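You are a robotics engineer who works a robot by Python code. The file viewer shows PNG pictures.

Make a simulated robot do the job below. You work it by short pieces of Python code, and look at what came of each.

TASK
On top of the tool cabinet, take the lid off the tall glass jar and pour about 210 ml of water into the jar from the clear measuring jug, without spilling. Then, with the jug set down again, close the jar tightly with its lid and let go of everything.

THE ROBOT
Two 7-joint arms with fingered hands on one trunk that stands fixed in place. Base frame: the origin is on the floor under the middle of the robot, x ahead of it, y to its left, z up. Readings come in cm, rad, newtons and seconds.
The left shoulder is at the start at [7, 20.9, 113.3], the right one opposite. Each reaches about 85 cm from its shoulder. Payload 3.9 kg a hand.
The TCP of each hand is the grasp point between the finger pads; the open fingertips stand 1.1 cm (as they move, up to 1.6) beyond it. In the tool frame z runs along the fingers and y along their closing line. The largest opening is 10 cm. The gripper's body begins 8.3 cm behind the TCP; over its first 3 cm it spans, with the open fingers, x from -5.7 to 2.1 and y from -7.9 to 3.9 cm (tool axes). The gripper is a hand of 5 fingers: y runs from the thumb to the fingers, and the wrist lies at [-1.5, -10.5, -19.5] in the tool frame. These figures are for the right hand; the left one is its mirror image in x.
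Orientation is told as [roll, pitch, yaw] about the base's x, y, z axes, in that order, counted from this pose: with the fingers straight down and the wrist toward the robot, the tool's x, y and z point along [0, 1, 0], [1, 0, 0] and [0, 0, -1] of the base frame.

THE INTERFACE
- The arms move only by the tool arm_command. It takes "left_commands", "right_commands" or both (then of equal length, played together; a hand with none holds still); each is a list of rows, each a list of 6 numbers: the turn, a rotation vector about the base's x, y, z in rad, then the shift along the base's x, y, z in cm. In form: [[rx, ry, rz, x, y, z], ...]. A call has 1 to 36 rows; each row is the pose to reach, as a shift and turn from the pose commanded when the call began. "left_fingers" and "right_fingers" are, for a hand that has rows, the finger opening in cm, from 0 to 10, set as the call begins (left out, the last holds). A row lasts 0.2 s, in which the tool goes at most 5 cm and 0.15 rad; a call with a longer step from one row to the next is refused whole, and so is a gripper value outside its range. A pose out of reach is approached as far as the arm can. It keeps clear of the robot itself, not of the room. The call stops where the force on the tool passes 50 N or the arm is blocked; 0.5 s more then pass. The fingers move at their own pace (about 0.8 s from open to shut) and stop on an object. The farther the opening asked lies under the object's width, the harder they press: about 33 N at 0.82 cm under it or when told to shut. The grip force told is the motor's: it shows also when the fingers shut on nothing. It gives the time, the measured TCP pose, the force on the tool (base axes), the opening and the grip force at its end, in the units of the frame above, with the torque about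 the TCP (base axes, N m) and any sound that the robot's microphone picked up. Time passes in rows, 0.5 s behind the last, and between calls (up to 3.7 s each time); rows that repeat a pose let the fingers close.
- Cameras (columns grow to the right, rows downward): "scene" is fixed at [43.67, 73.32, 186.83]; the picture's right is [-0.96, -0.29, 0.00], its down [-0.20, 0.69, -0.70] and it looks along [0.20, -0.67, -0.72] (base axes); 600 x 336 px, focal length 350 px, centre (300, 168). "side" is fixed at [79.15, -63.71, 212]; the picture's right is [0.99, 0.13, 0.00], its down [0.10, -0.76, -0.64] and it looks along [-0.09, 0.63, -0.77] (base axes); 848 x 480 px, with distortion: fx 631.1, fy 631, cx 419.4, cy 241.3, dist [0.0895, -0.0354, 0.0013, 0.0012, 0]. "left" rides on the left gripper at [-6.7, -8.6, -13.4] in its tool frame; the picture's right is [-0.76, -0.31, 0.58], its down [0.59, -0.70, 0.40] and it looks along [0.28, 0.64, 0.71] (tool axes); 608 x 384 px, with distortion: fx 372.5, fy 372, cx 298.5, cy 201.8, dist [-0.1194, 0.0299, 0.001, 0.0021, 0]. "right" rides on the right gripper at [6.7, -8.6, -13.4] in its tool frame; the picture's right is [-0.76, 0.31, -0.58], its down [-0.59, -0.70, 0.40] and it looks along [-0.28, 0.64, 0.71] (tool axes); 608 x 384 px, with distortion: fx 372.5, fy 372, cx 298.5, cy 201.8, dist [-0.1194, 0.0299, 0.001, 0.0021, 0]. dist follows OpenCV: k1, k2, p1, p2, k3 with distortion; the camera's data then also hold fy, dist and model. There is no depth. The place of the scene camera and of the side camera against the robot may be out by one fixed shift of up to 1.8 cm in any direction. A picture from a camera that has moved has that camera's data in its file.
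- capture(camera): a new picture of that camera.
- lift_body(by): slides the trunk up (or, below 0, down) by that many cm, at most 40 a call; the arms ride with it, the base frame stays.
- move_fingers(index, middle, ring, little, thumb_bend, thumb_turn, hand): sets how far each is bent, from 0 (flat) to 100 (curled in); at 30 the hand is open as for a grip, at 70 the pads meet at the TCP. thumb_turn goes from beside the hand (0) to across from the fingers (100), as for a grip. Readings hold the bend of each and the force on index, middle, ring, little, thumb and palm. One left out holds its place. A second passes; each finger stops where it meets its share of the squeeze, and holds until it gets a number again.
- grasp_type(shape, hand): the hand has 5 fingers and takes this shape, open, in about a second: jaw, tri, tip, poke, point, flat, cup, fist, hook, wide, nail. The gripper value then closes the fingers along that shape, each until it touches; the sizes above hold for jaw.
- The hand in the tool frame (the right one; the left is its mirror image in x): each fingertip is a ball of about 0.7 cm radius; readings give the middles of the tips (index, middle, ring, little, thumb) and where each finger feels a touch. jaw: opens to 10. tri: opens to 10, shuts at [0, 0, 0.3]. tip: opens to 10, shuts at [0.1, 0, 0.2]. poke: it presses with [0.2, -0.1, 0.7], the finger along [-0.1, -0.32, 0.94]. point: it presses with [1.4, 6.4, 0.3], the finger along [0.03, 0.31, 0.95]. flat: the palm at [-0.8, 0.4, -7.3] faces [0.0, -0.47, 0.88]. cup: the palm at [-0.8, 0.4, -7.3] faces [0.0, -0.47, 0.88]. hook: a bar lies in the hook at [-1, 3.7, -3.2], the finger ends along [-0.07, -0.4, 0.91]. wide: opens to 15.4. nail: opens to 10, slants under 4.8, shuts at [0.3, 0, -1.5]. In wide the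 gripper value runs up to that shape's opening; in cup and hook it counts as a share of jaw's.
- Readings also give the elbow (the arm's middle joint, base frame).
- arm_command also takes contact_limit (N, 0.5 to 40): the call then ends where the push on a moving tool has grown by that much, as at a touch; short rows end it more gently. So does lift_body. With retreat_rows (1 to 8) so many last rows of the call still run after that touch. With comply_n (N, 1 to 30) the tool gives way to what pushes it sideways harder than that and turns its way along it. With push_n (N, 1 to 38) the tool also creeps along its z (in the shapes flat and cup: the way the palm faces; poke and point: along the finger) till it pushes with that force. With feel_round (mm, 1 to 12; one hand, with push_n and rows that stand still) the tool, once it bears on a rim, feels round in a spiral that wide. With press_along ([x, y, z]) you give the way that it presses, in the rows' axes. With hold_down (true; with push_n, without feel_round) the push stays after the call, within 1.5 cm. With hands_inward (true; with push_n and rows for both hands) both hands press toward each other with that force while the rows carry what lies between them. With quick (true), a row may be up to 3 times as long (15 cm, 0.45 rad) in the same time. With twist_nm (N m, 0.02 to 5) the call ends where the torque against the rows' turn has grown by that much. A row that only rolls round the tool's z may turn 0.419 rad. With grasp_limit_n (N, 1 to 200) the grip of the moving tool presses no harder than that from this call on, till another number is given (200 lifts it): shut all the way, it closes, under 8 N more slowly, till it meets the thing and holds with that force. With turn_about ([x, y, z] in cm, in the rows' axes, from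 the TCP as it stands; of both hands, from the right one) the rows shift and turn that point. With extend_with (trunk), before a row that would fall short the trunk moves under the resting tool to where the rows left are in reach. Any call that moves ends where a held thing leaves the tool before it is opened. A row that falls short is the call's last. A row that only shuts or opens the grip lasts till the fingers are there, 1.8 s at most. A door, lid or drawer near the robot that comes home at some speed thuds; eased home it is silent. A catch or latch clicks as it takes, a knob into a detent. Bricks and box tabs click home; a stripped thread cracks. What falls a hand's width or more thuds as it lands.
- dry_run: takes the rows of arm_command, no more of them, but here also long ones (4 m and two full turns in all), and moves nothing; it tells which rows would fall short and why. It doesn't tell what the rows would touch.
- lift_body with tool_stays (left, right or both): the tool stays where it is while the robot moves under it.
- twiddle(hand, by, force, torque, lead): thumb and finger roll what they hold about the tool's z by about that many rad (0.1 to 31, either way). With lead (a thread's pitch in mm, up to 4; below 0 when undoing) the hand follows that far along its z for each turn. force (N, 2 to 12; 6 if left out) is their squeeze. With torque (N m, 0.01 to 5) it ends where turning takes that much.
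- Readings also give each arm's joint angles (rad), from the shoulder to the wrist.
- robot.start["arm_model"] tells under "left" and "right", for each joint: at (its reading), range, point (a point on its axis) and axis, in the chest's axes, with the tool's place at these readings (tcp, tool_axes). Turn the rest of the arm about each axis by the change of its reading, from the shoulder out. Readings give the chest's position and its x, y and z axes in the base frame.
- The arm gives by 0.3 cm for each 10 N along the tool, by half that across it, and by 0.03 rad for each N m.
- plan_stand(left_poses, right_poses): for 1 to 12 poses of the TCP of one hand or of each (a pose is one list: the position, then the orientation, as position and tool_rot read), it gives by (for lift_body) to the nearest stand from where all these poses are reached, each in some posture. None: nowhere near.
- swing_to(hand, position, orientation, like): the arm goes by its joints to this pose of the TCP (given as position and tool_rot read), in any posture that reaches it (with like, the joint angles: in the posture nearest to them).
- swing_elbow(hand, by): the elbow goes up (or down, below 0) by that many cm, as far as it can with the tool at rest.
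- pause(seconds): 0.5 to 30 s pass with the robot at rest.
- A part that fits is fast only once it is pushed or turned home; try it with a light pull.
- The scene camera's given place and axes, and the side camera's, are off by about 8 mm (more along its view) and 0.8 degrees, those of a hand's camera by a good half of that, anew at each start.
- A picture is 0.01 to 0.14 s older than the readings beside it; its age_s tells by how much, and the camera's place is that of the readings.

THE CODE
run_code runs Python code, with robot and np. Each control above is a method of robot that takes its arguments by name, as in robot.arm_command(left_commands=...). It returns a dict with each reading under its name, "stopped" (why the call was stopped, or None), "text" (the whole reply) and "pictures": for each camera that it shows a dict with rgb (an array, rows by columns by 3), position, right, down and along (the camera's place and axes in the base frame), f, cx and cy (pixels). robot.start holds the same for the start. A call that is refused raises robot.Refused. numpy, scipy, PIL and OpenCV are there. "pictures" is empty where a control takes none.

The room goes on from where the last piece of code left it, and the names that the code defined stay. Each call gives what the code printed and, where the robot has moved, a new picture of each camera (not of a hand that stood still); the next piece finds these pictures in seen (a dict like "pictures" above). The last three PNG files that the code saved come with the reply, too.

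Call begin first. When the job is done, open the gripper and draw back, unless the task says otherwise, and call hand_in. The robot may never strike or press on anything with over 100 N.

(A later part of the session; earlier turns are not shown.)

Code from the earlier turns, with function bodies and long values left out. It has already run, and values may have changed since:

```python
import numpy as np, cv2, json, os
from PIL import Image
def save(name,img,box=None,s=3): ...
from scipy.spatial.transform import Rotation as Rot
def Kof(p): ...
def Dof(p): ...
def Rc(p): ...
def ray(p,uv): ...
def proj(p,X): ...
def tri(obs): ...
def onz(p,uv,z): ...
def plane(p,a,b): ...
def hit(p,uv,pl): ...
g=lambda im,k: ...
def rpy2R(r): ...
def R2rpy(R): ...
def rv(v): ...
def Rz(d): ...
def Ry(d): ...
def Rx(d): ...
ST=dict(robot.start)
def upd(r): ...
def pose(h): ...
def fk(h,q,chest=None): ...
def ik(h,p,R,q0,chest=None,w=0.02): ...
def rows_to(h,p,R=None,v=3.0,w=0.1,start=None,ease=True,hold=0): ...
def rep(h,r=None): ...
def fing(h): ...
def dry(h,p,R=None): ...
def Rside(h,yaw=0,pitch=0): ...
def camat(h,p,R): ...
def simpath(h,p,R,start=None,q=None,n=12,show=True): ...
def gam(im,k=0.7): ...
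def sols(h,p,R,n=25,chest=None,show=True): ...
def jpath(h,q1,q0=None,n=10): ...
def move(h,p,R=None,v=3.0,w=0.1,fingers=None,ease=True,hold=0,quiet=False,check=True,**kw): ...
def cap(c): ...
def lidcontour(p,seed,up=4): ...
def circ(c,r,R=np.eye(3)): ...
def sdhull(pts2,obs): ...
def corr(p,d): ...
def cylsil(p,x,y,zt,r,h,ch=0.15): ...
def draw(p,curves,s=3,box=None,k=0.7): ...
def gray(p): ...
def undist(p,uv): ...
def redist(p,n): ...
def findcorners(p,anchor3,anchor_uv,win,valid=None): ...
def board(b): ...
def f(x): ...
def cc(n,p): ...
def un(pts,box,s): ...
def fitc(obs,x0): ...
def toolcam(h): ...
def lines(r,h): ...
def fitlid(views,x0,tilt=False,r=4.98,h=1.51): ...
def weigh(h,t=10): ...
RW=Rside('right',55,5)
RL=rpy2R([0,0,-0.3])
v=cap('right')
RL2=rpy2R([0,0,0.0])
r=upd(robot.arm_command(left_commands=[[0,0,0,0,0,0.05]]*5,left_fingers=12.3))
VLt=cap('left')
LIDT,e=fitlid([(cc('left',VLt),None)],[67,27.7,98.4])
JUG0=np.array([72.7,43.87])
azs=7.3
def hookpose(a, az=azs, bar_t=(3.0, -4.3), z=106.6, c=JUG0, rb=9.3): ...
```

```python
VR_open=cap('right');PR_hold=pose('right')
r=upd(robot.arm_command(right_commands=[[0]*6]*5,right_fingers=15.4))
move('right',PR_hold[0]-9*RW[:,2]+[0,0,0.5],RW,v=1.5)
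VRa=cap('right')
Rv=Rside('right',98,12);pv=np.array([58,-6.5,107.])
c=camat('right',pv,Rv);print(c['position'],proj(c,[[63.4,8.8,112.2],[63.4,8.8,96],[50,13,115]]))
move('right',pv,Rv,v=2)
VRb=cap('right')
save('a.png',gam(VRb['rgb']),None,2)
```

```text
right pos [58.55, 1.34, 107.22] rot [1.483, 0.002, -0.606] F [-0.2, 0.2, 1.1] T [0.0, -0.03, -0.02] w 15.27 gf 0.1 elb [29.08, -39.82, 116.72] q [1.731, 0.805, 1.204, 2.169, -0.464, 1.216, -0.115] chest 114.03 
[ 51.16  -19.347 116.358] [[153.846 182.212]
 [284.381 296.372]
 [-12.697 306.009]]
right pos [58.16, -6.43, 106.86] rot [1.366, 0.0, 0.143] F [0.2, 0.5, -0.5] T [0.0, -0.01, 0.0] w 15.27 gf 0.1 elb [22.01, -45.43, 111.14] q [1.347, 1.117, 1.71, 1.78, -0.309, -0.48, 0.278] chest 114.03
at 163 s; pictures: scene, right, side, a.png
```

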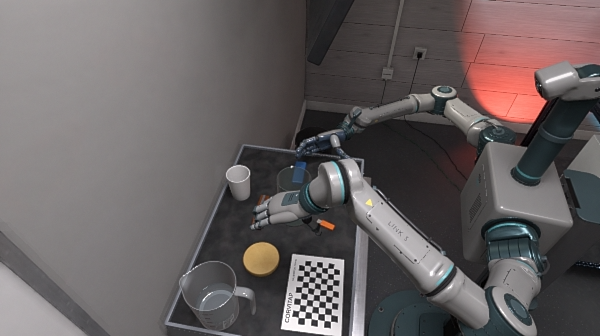

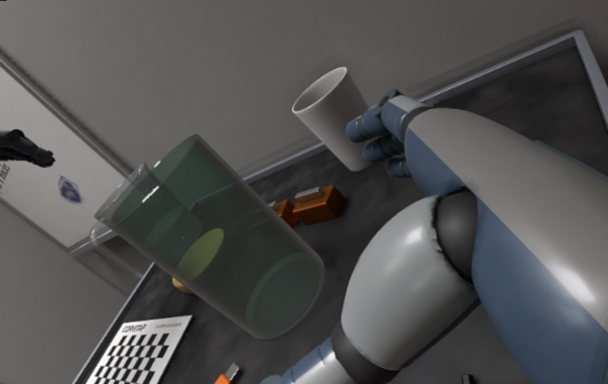

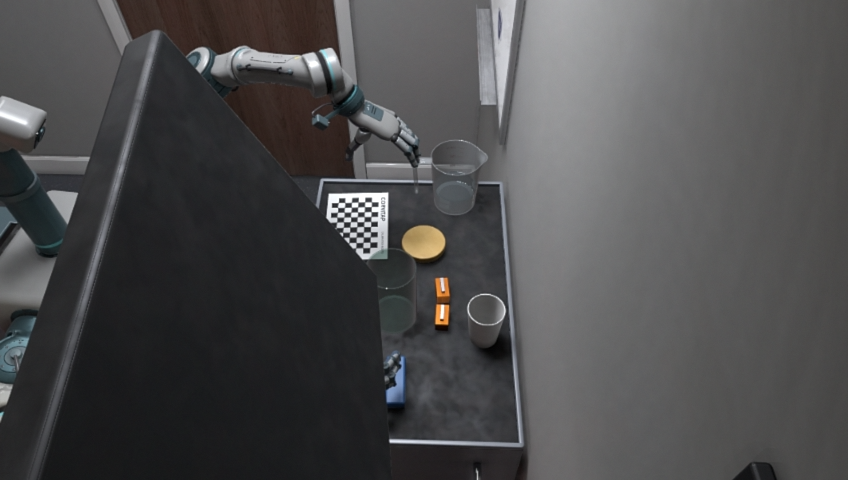

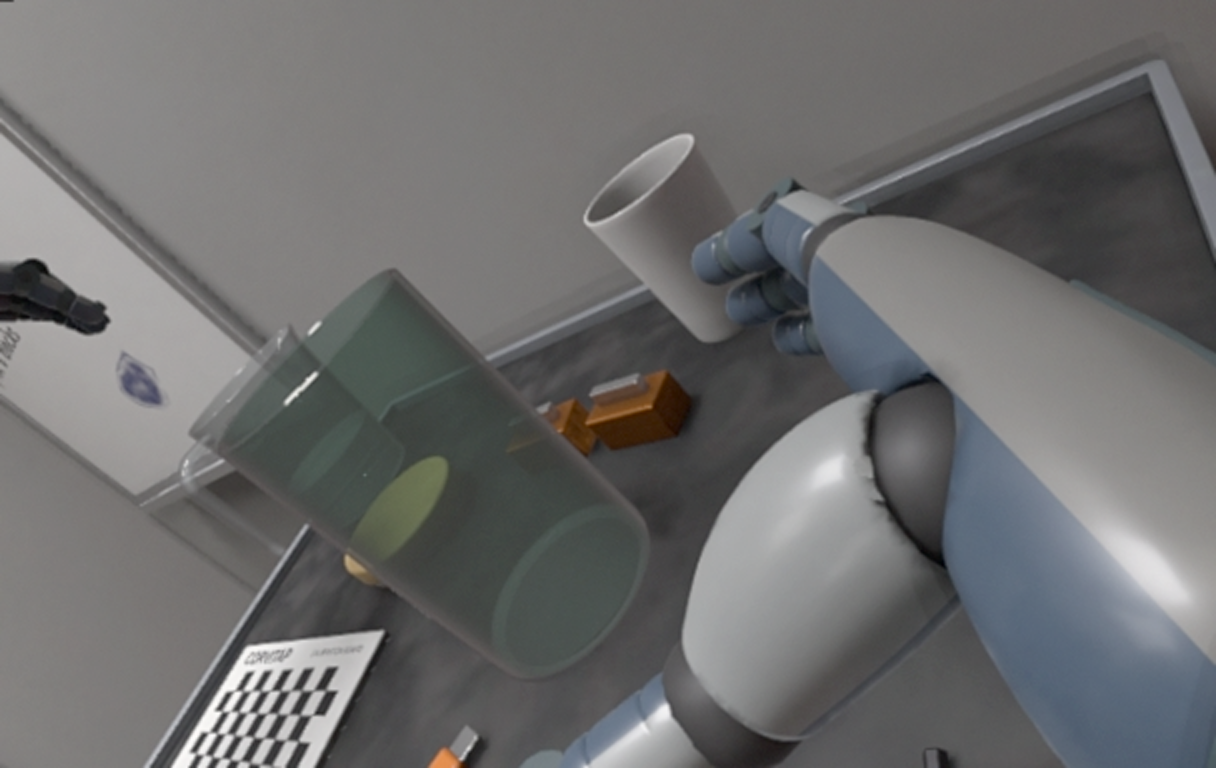

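```python
PHI=-62.5;PIT=8
RJ=Rside('left',PHI,PIT);zh=np.array([np.cos(np.radians(PHI)),np.sin(np.radians(PHI)),0]);yh=RJ[:,1]
pJ=np.r_[JUG0,103.6]+0.3*zh+0.25*yh
preJ=pJ-7.5*zh+[0,0,1.0]+0.3*yh
def chain(h,ps,q=None,start=None,n=6):
    q=np.array(ST[h+'_joint angles']) if q is None else q;st=pose(h) if start is None else start
    for p,R in ps:
        q=simpath(h,p,R,st,q,n=n,show=False);a,b,pts=fk(h,q);st=(np.array(p,float),R)
        print(np.round(p,1),'err',round(np.linalg.norm(a-p),2),q.round(2),'elb',pts[3].round(0),'wr',pts[5].round(0),'d',round(np.linalg.norm(pts[5]-pts[1]),1))
    return q
LIP0=np.array([80.04,44.9,110.0])
def pourpose(lip,psi,th,lip_t,Rup):
    # Rup: tool orientation with the jug upright and its spout at azimuth 0
    R=Rz(psi)@Ry(th)@Rup;return np.array(lip)-R@lip_t,R
lip_t=RJ.T@(LIP0-pJ);Rup=Rz(-azs)@RJ
seq=[([58,48,120],Rside('left',PHI,20)),(preJ+[0,0,12],RJ),(preJ,RJ),(pJ,RJ),(pJ+[0,0,12],RJ)]
for th in [0,30,50,70]: seq.append(pourpose([63.4,8.8,119 if th==0 else 117],-25,th,lip_t,Rup))
chain('left',seq)
print(max(np.linalg.norm(np.diff(fk('left',np.array([2,1,1,e,0,1,0.]))[2][[1,5]],axis=0)) for e in np.linspace(0.035,1,30)))
def longrows(h,ps):
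    p0,Ra=pose(h);return [list(map(float,np.r_[Rot.from_matrix(R@Ra.T).as_rotvec(),np.array(p)-p0])) for p,R in ps]
print(robot.dry_run(left_commands=longrows('left',seq))['text'])
```

```text
[ 58  48 120] err 0.0 [ 2.44  1.59  1.04  1.36 -0.53 -1.02  0.79] elb [ 10.  50. 115.] wr [ 40.  60. 125.] d 52.3
[ 69.9  50.5 116.6] err 0.0 [ 1.82  1.07  1.18  0.61  0.36 -1.09  0.3 ] elb [ 23.  45. 117.] wr [ 52.  63. 118.] d 61.4
[ 69.9  50.5 104.6] err 0.0 [ 1.5   1.03  1.29  0.53  0.59 -1.12  0.04] elb [ 24.  44. 112.] wr [ 52.  63. 106.] d 61.9
[ 73.1  43.7 103.6] err 0.0 [ 1.52  1.04  1.29  0.78  0.55 -0.84 -0.11] elb [ 24.  44. 112.] wr [ 55.  56. 105.] d 60.1
[ 73.1  43.7 115.6] err 0.0 [ 1.86  1.07  1.14  0.85  0.3  -0.82  0.2 ] elb [ 23.  45. 117.] wr [ 55.  56. 117.] d 59.5
[ 56.9  11.5 112.6] err 0.0 [ 1.93  1.26  1.15  1.85  0.17 -0.5   0.04] elb [ 18.  47. 117.] wr [ 48.  32. 114.] d 42.5
[ 54.8  12.5 115. ] err 0.0 [ 2.52  1.09  0.71  1.78 -0.15 -0.88  1.05] elb [ 18.  45. 125.] wr [ 49.  32. 124.] d 44.2
[ 54.7  12.5 118.3] err 0.0 [ 2.57  0.84  0.68  1.53  0.06 -1.32  1.43] elb [ 20.  41. 130.] wr [ 52.  30. 132.] d 49.3
[ 55.6  12.1 121.5] err 0.0 [ 2.45  0.55  0.71  1.11  0.39 -1.89  1.81] elb [ 25.  34. 132.] wr [ 58.  27. 137.] d 56.3
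62.7871078270851
every row is in reach
left fingertips at the last pose, as now bent (base frame): [[59.2, 13.6, 116.0], [57.7, 14.1, 115.3], [56.6, 15.3, 114.9], [56.0, 17.8, 115.6], [52.6, 11.1, 127.8]]
at 163 s; pictures: scene, side
```

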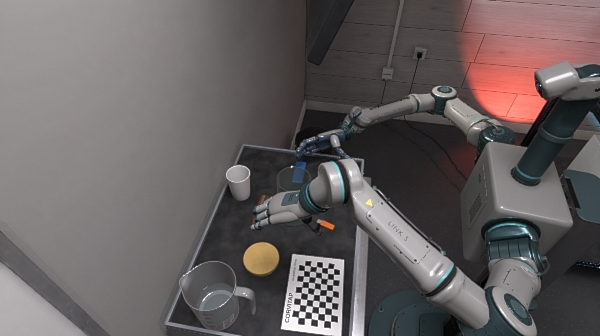

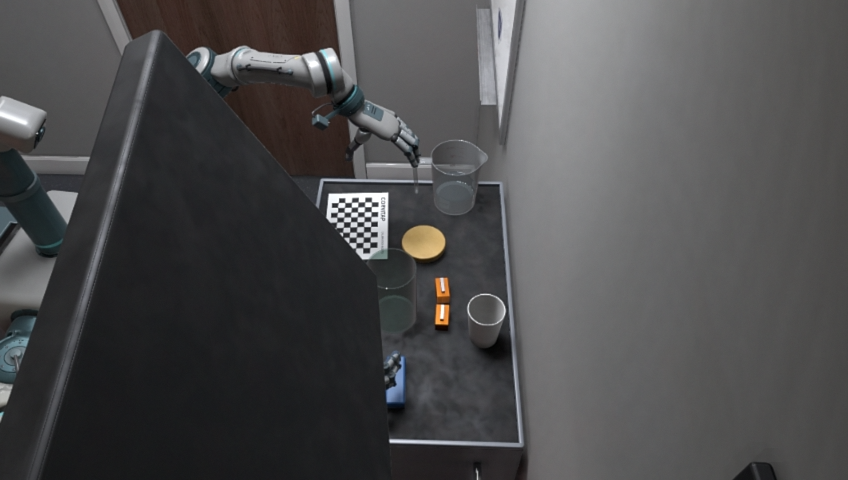

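```python
move('left',[58,48,121],Rside('left',PHI,20),v=3)
move('left',preJ+[0,0,15],RJ,v=2.5)
r=move('left',preJ+[0,0,6],RJ,v=1.5,contact_limit=3)
VJa=cap('left')
if not r['stopped']: r=move('left',preJ,RJ,v=1.5,contact_limit=3)
VJb=cap('left');fing('left')
def jugcurves(c=JUG0,az=azs,z0=95.9,R=None):
    d=np.array([1.,0,0]);t=np.array([0,1.,0])
    cs=[circ([0,0,14.4],5.87),circ([0,0,0.1],5.07),np.array([[7.4,0,14.1]])]
    for rr in [8.85,9.75]:
        for s_ in [-1,1]: cs.append(np.array([-rr*d+s_*t+[0,0,z] for z in np.linspace(3,12,20)]))
    M=Rz(az) if R is None else R
    return [c_@M.T+np.r_[c[:2],z0] for c_ in cs]
Image.fromarray(draw(cc('left',VJb),jugcurves(),2)).save('a.png')
v=cap('scene');Image.fromarray(draw(cc('scene',v),jugcurves(),7,(160,240,320,336))).save('b.png')
v=cap('side');Image.fromarray(draw(cc('side',v),jugcurves(),7,(370,110,510,225))).save('c.png')
```

```text
left pos [57.89, 47.92, 121.05] rot [-1.222, 0.006, 0.474] F [-0.9, 0.0, 0.5] T [-0.04, -0.02, 0.0] w 12.28 gf 0.0 elb [9.62, 49.76, 114.92] q [2.44, 1.574, 1.059, 1.356, -0.527, -1.049, 0.822] chest 114.01 
left pos [69.68, 50.47, 119.54] rot [-1.433, 0.003, 0.482] F [0.3, 0.4, 0.4] T [-0.03, 0.03, 0.01] w 12.28 gf 0.0 elb [22.94, 44.59, 118.64] q [1.909, 1.051, 1.115, 0.593, 0.347, -1.103, 0.361] chest 114.01 
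left pos [69.98, 50.47, 110.77] rot [-1.433, 0.003, 0.484] F [-1.0, 0.2, 0.7] T [0.01, -0.03, 0.01] w 12.28 gf 0.1 elb [23.09, 44.86, 114.99] q [1.696, 1.073, 1.173, 0.621, 0.504, -1.066, 0.145] chest 114.01 
left pos [69.93, 50.6, 104.4] rot [-1.427, -0.004, 0.484] F [-0.2, 0.7, -0.6] T [0.05, 0.02, 0.02] w 12.28 gf 0.1 elb [24.66, 43.92, 112.23] q [1.51, 1.023, 1.232, 0.525, 0.649, -1.119, 0.023] chest 114.01 
left bend [24.0, 24.0, 23.0, 16.0, 0.0, 100.0] forces [0.0, 0.1, 0.0, 0.0, 0.0, 0.0] tips [[-0.55, 6.66, -0.72], [1.12, 6.82, -0.29], [2.7, 6.89, -0.76], [4.3, 6.39, -2.78], [-0.01, -6.97, -0.28]]
at 177 s; pictures: scene, left, side, a.png, b.png, c.png
```

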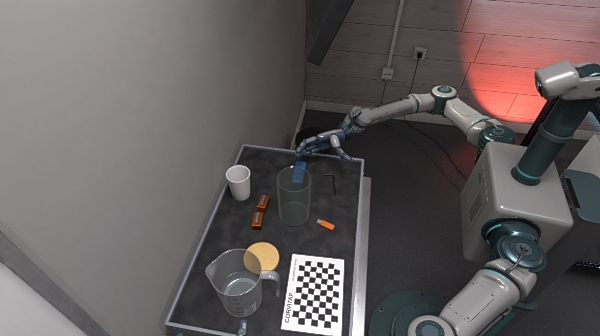

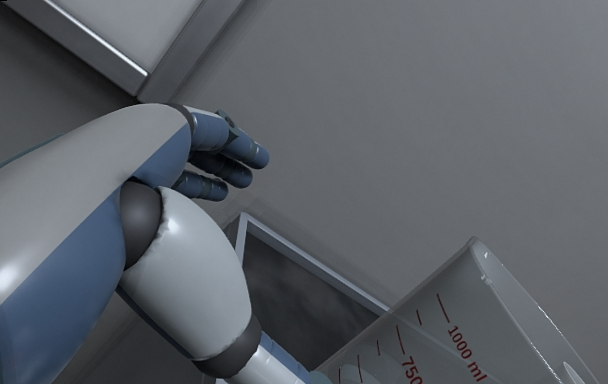

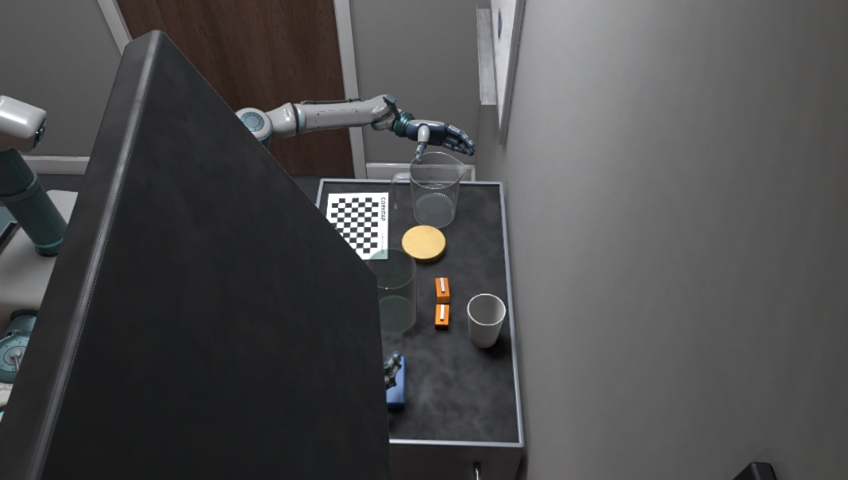

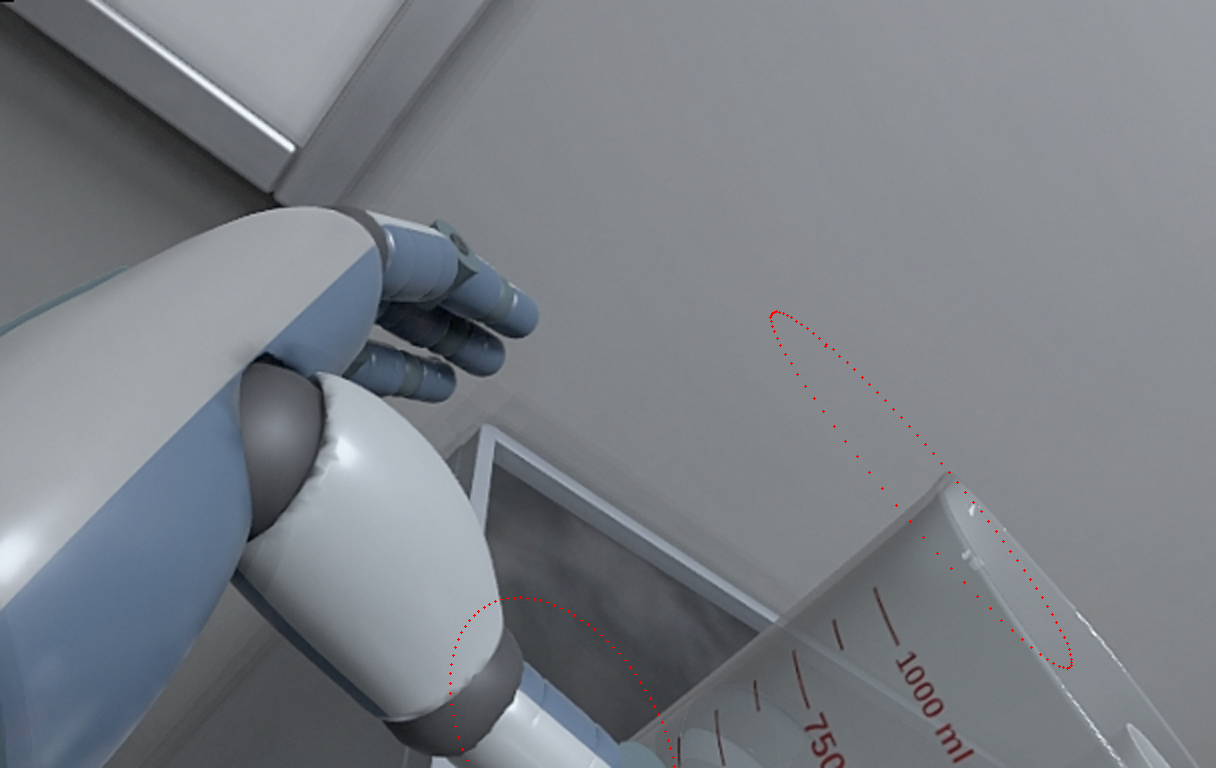

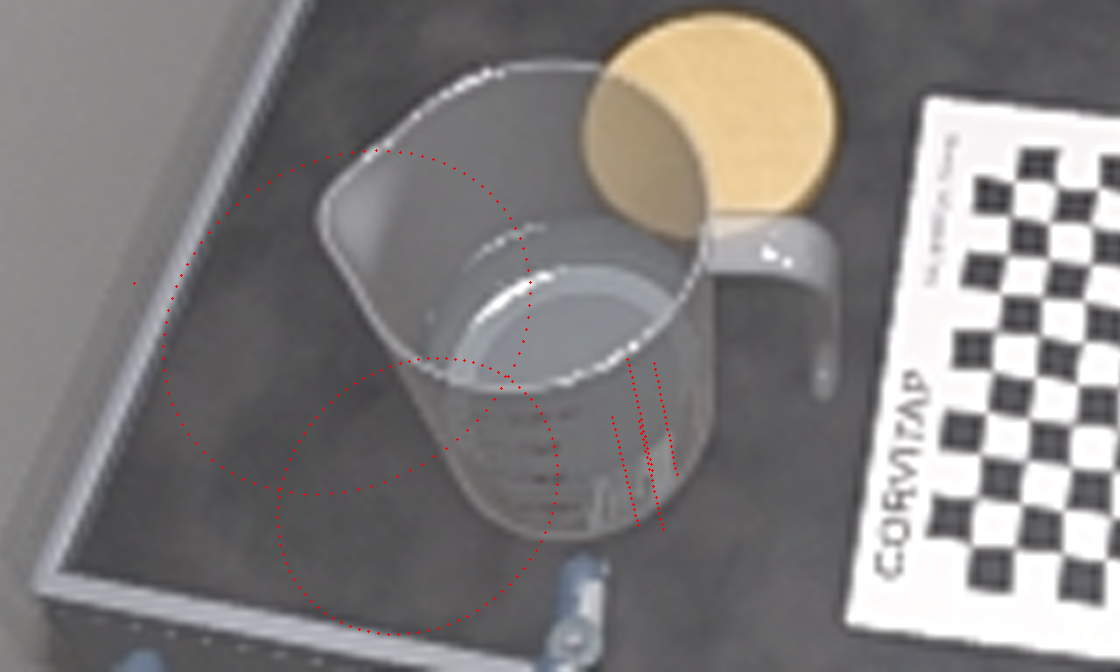

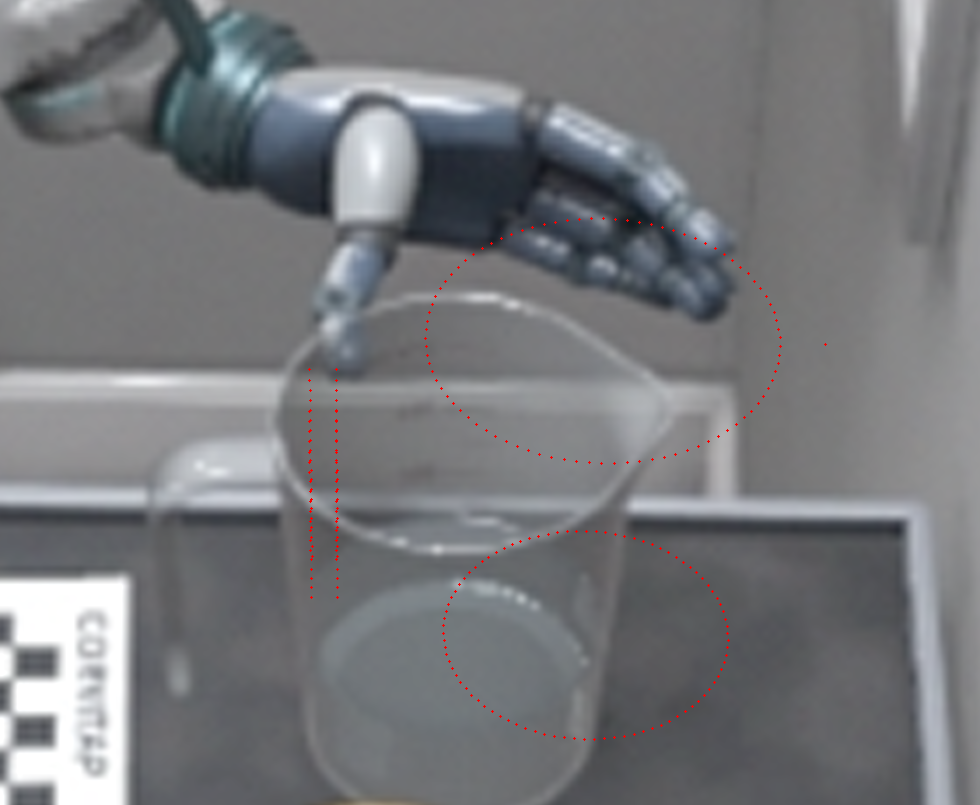

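```python
Image.fromarray(draw(cc('left',VJa),jugcurves(),2)).save('a.png')
SCn=cap('scene');SDn=cap('side');VRn=cap('right')
save('b.png',gam(SCn['rgb']),(190,235,290,325),10)
save('c.png',gam(SDn['rgb']),(380,140,480,235),10)
print(r['text'])
```

```text
time_s: 176.9
left_position: [69.93, 50.6, 104.4]
left_tool_rot: [-1.427, -0.004, 0.484]
left_ft_force: [-0.2, 0.7, -0.6]
left_ft_torque: [0.05, 0.02, 0.02]
left_grip_width: 12.28
left_finger_force: 0.1
left_shape: wide
left_bend: [24.0, 24.0, 23.0, 16.0, 0.0, 100.0]
left_finger forces: [0.0, 0.1, 0.0, 0.0, 0.0, 0.0]
left_fingertips: [[-0.55, 6.66, -0.72], [1.12, 6.82, -0.29], [2.7, 6.89, -0.76], [4.3, 6.39, -2.78], [-0.01, -6.97, -0.28]]
left_joint angles: [1.51, 1.023, 1.232, 0.525, 0.649, -1.119, 0.023]
left_elbow: [24.66, 43.92, 112.23]
right_position: [58.2, -6.45, 106.86]
right_tool_rot: [1.366, 0.0, 0.143]
right_ft_force: [-0.1, 0.1, -0.2]
right_ft_torque: [0.03, 0.0, 0.01]
right_grip_width: 15.27
right_finger_force: 0.1
right_shape: wide
right_bend: [10.0, 13.0, 10.0, 0.0, 0.0, 100.0]
right_finger forces: [0.0, 0.0, 0.0, 0.0, 0.0, 0.1]
right_fingertips: [[0.58, 8.34, -2.1], [-1.13, 8.41, -1.64], [-2.69, 8.47, -1.89], [-4.72, 7.54, -4.15], [0.05, -8.38, -1.36]]
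right_joint angles: [1.344, 1.115, 1.712, 1.78, -0.307, -0.478, 0.272]
right_elbow: [22.01, -45.43, 111.14]
left joints allow a turn about the tool's z of: [0.175, -0.698]
trunk travel left (down, up): [-78.3, 5.7]
chest position: [0.04, 0.03, 114.01]
chest axes: [[1.0, 0.0, 0.0], [0.0, 1.0, 0.0], [0.0, 0.0, 1.0]]
at 177 s; pictures: a.png, b.png, c.png
```

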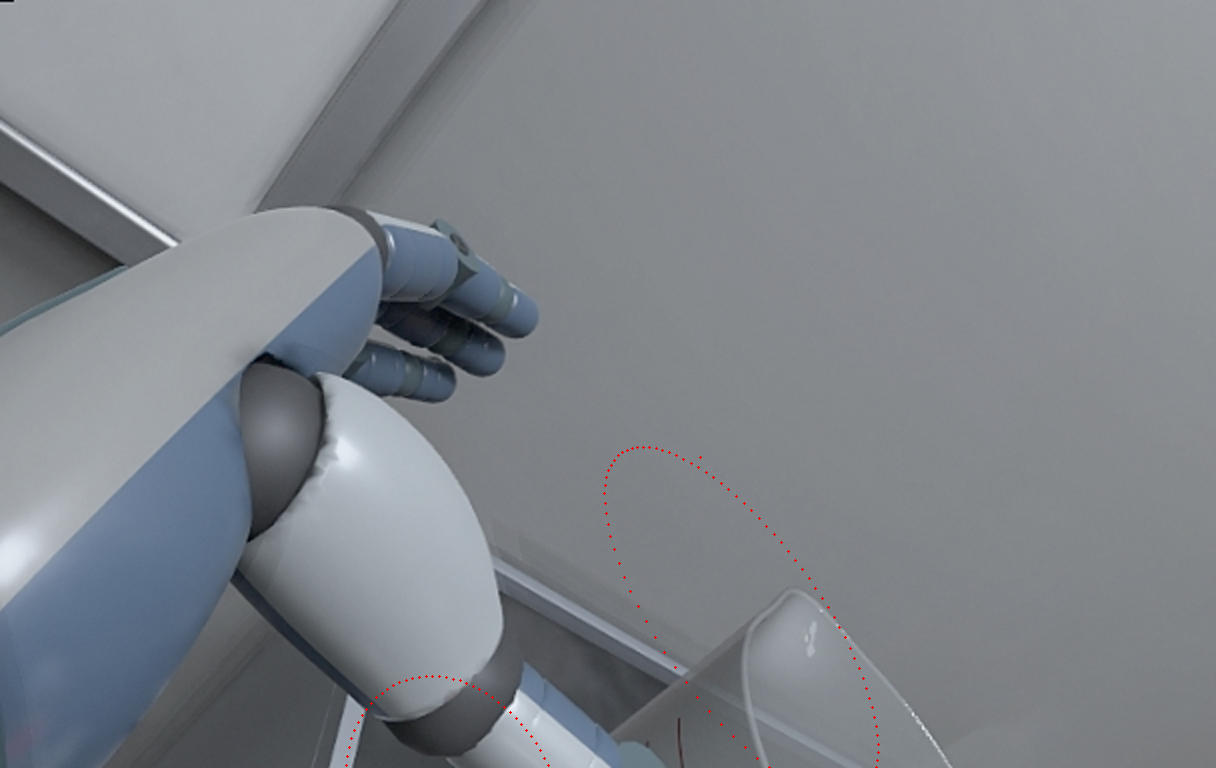

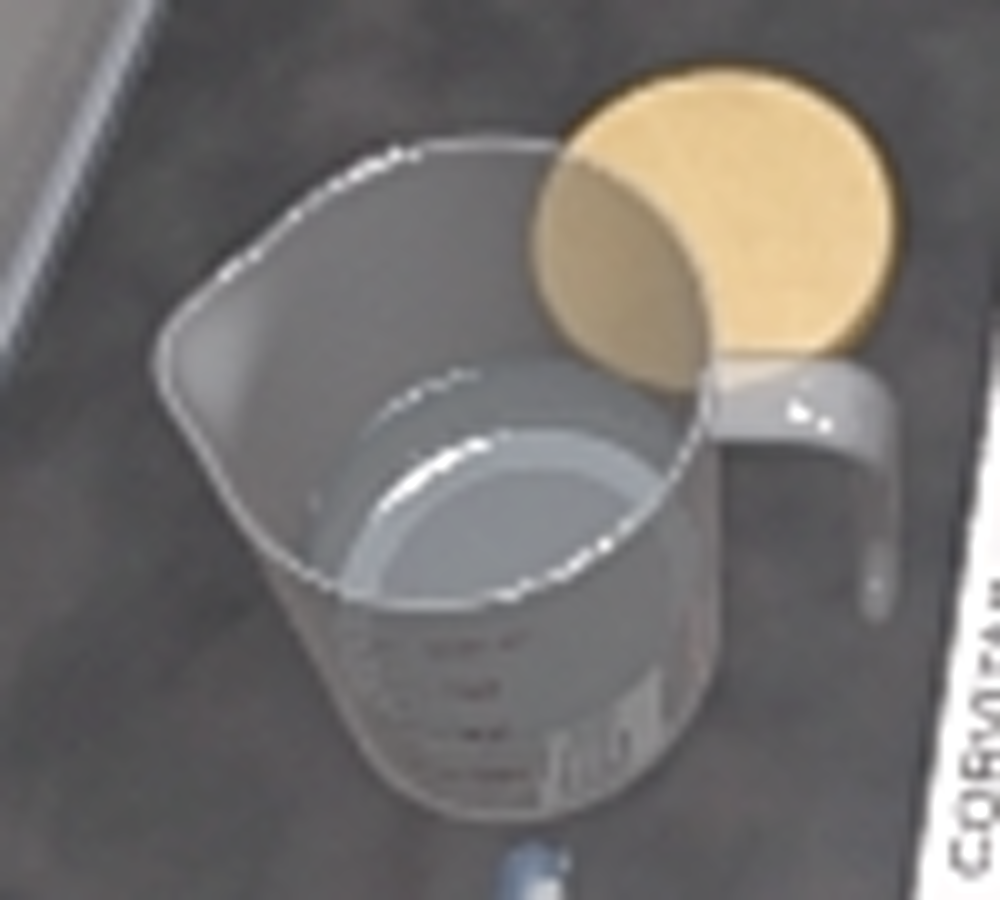

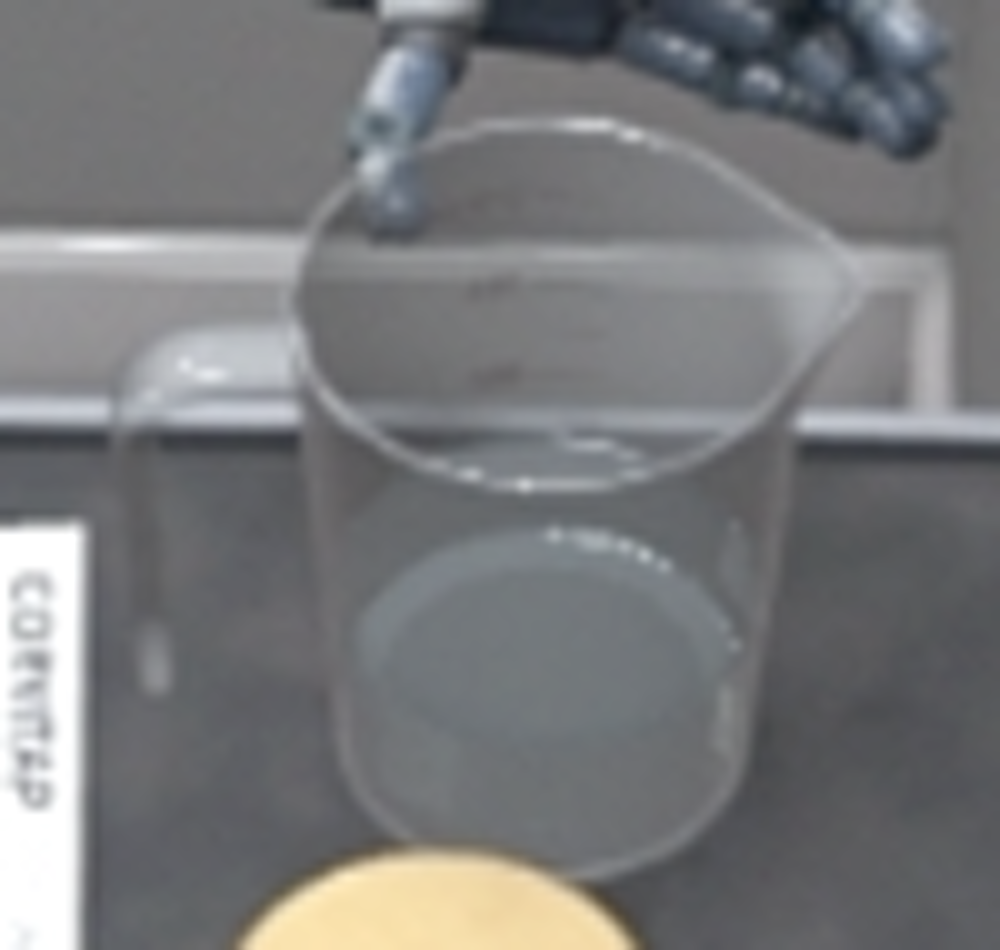

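```python
scn,sdn,la,lb,rn=cc('scene',SCn),cc('side',SDn),cc('left',VJa),cc('left',VJb),cc('right',VRn)
rim2=[(scn,un([(490,143),(560,152),(660,215),(712,330),(700,430),(640,515),(540,583),(430,605),(340,593)],(190,235),10)),
(sdn,un([(295,300),(330,205),(430,140),(560,122),(640,135),(330,395),(430,465),(550,488),(680,468)],(380,140),10))]
bot2=[(scn,un([(400,790),(500,820),(600,803),(690,730),(720,650)],(190,235),10)),(sdn,un([(345,745),(400,830),(620,872),(700,835),(745,765)],(380,140),10))]
A_=fitc(rim2,[68,39,110.3,5.87]);B_=fitc(bot2,[68,39,96,5.07]);print(A_,B_)
sp=tri([(scn,un((160,365),(190,235),10)),(sdn,un((862,283),(380,140),10)),(la,un((797,592),(0,0),2))]);print('spout',sp)
he=tri([(scn,un((877,600),(190,235),10)),(sdn,un((155,672),(380,140),10))]);print('hend',he)
hr=tri([(scn,un((715,397),(190,235),10)),(sdn,un((297,362),(380,140),10))]);print('hroot',hr)
for P in [sp[0],he[0],hr[0]]:
    d=P[:2]-A_[0][:2];print(np.degrees(np.arctan2(d[1],d[0])),np.linalg.norm(d))
JUG1=(A_[0][:2]*2+B_[0][:2])/3;d=sp[0][:2]-he[0][:2];az1=np.degrees(np.arctan2(d[1],d[0]));print(JUG1,az1)
Image.fromarray(draw(lb,jugcurves(JUG1,az1),2)).save('a.png')
Image.fromarray(draw(rn,jugcurves(JUG1,az1)+[circ([63.4,8.85,112.2],4.95),circ([63.4,8.85,96],4.95)],4,(0,100,340,384))).save('b.png')
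```

```text
(array([ 68.317,  39.19 , 110.477,   5.909]), np.float64(0.2527030965671291)) (array([68.378, 39.227, 95.984,  5.088]), np.float64(0.5208278736448937))
spout (array([ 75.215,  40.99 , 110.224]), [0.16, 0.11, 0.13])
hend (array([59.16 , 37.065, 98.947]), [0.0, 0.0])
hroot (array([ 62.619,  37.714, 109.211]), [0.07, 0.07])
14.625569547320156 7.128253160061637
-166.93301595423313 9.400651410377698
-165.48024902135347 5.8863648953661585
[68.338 39.202] 13.7391329372004
at 177 s; pictures: a.png, b.png
```

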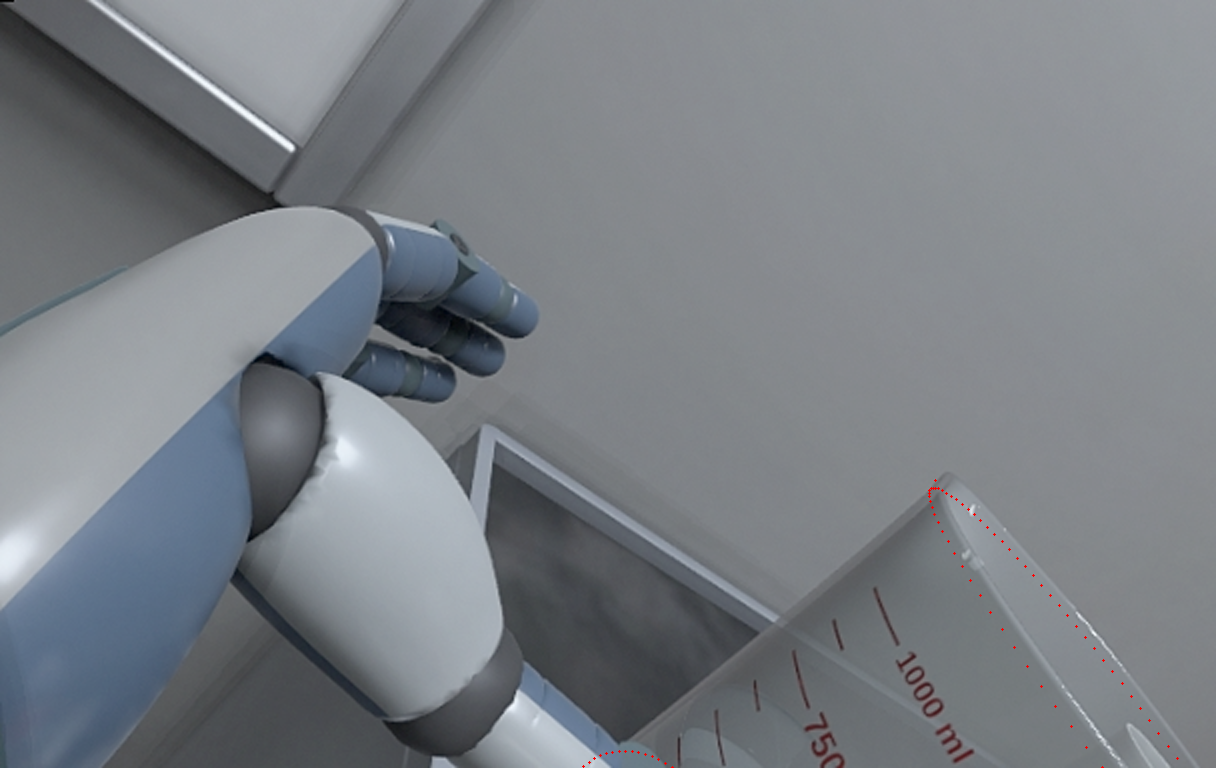

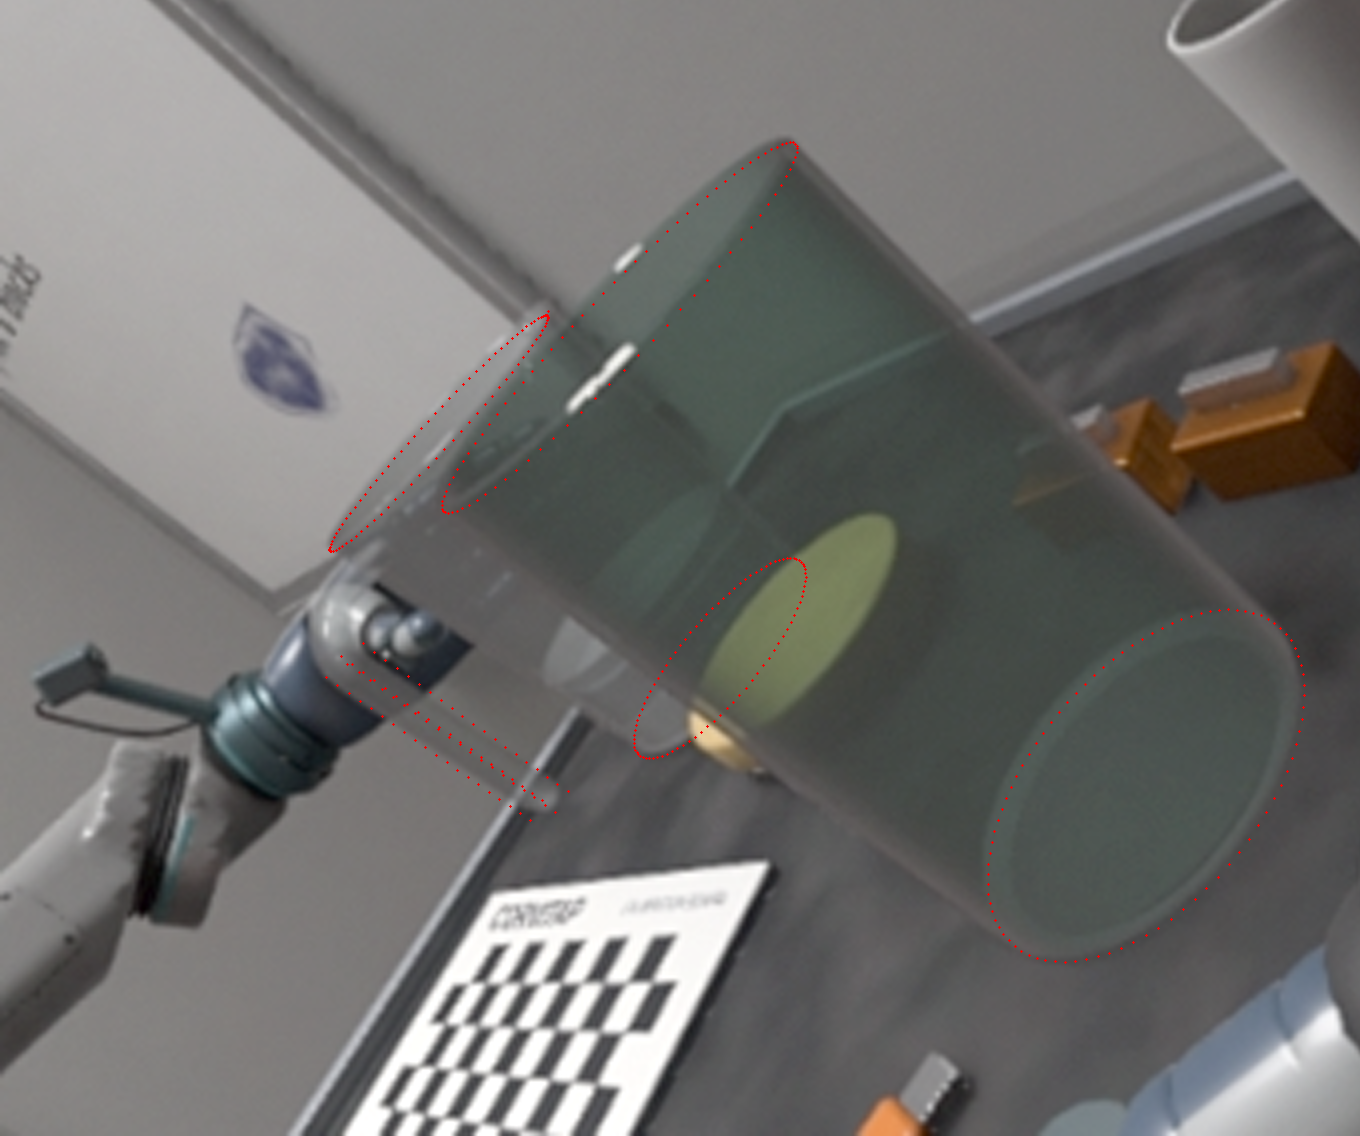

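```python
pJ=np.r_[JUG1,103.6]+0.3*zh+0.25*yh
preJ=pJ-7.0*zh+[0,0,0.5]+0.3*yh
r=move('left',preJ,RJ,v=1.2,contact_limit=2.5)
def views(curves,boxs=(180,235,320,336),boxd=(370,125,500,240)):
    v=cap('left');Image.fromarray(draw(cc('left',v),curves,2)).save('a.png')
    v=cap('scene');Image.fromarray(draw(cc('scene',v),curves,8,boxs)).save('b.png')
    v=cap('side');Image.fromarray(draw(cc('side',v),curves,8,boxd)).save('c.png')
views(jugcurves(JUG1,az1))
```

```text
left pos [65.71, 45.39, 104.23] rot [-1.427, -0.003, 0.474] F [0.2, -0.3, -0.2] T [0.02, 0.0, 0.03] w 12.28 gf 0.0 elb [16.03, 48.6, 113.55] q [1.623, 1.353, 1.237, 1.162, 0.471, -0.761, -0.164] chest 113.95
at 180 s; pictures: scene, left, side, a.png, b.png, c.png
```

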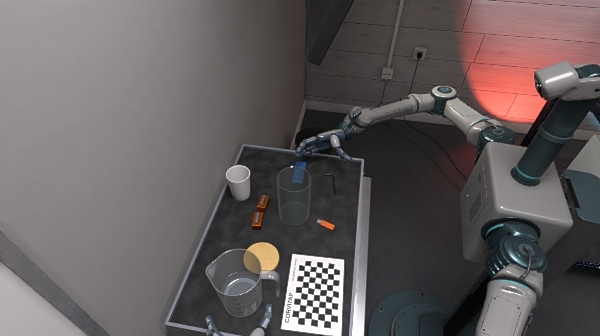

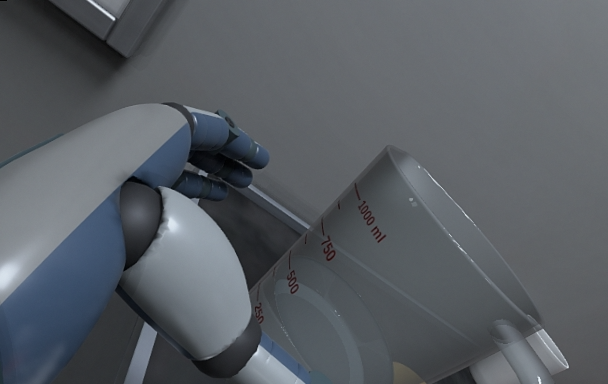

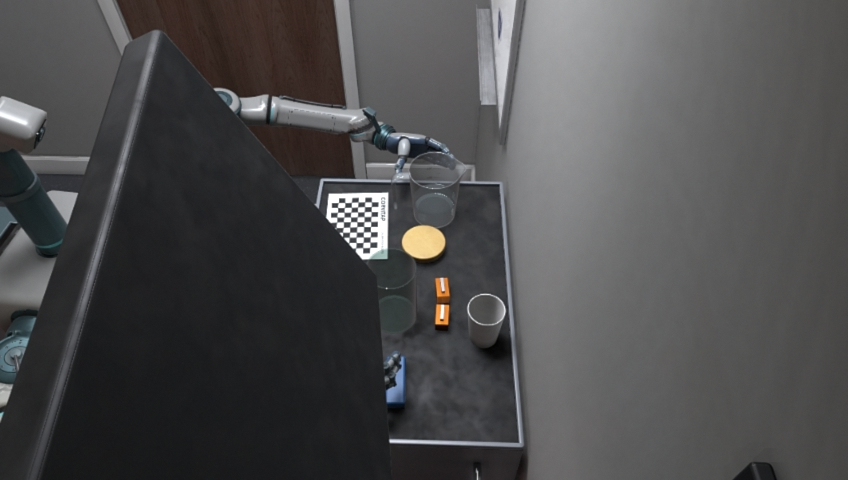

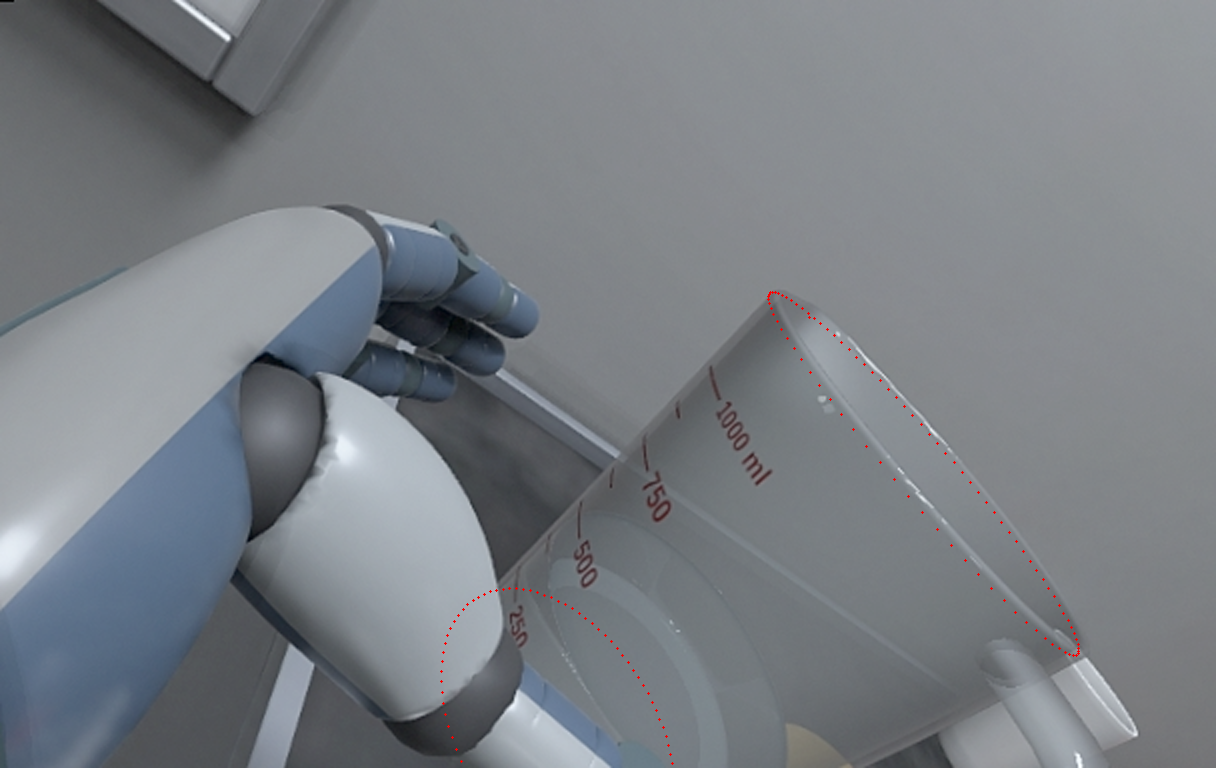

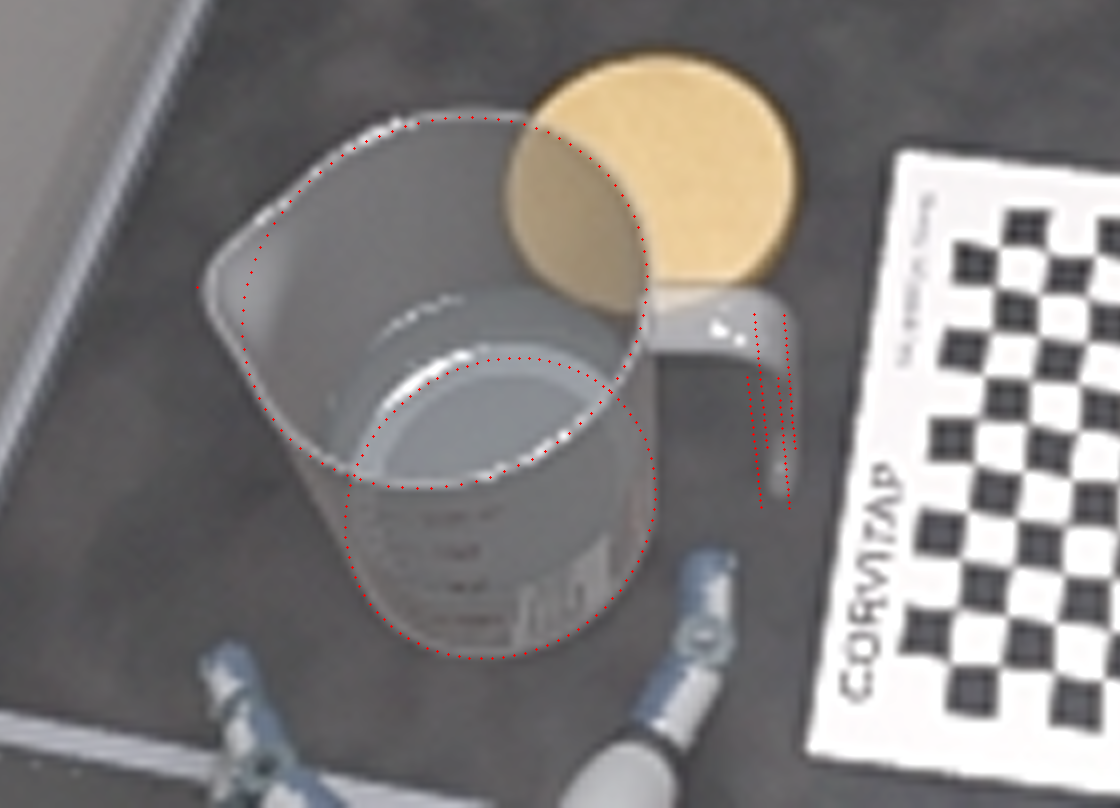

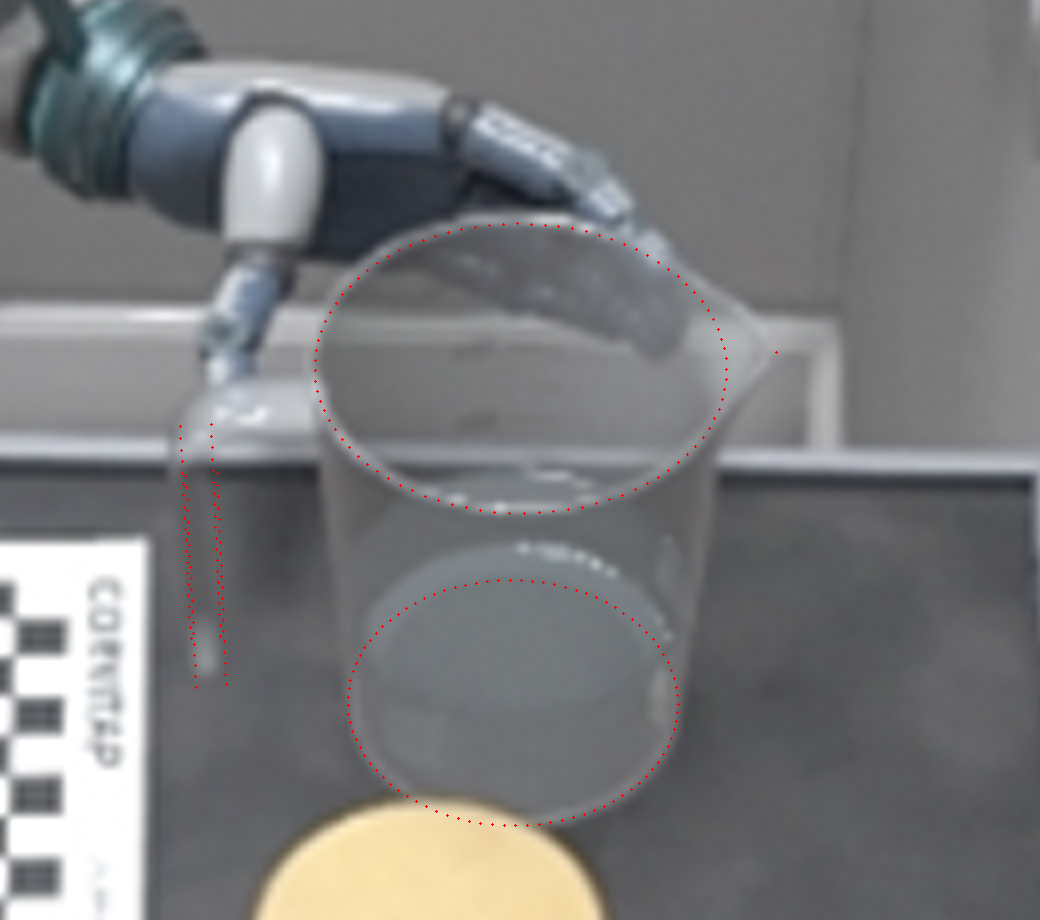

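```python
VJc=cap('left')
r=move('left',pJ-2.5*zh+0.25*yh,RJ,v=0.8,contact_limit=2.2);fing('left')
if not r['stopped']:
    r=move('left',pJ,RJ,v=0.6,contact_limit=2.2);fing('left')
views(jugcurves(JUG1,az1))
```

```text
left pos [67.83, 41.46, 103.65] rot [-1.439, -0.002, 0.475] F [-0.3, 0.8, -0.6] T [-0.02, -0.01, 0.0] w 12.28 gf 0.1 elb [17.31, 47.89, 113.28] q [1.597, 1.304, 1.253, 1.22, 0.518, -0.648, -0.264] chest 113.95 
left bend [24.0, 24.0, 23.0, 16.0, 0.0, 100.0] forces [0.0, 0.0, 0.0, 0.0, 0.1, 0.0] tips [[-0.55, 6.66, -0.72], [1.12, 6.82, -0.29], [2.7, 6.89, -0.76], [4.3, 6.39, -2.78], [-0.01, -6.97, -0.28]]
left pos [68.47, 39.03, 103.58] rot [-1.426, 0.001, 0.48] F [-1.4, 0.7, 0.3] T [-0.04, -0.02, 0.0] w 12.28 gf 0.1 elb [17.59, 47.74, 113.63] q [1.607, 1.29, 1.253, 1.281, 0.504, -0.553, -0.304] chest 113.95 
left bend [24.0, 24.0, 23.0, 16.0, 0.0, 100.0] forces [0.0, 0.1, 0.0, 0.1, 0.9, 0.1] tips [[-0.55, 6.66, -0.72], [1.12, 6.82, -0.29], [2.7, 6.89, -0.76], [4.3, 6.39, -2.78], [-0.01, -6.97, -0.28]]
at 185 s; pictures: scene, left, side, a.png, b.png, c.png
```

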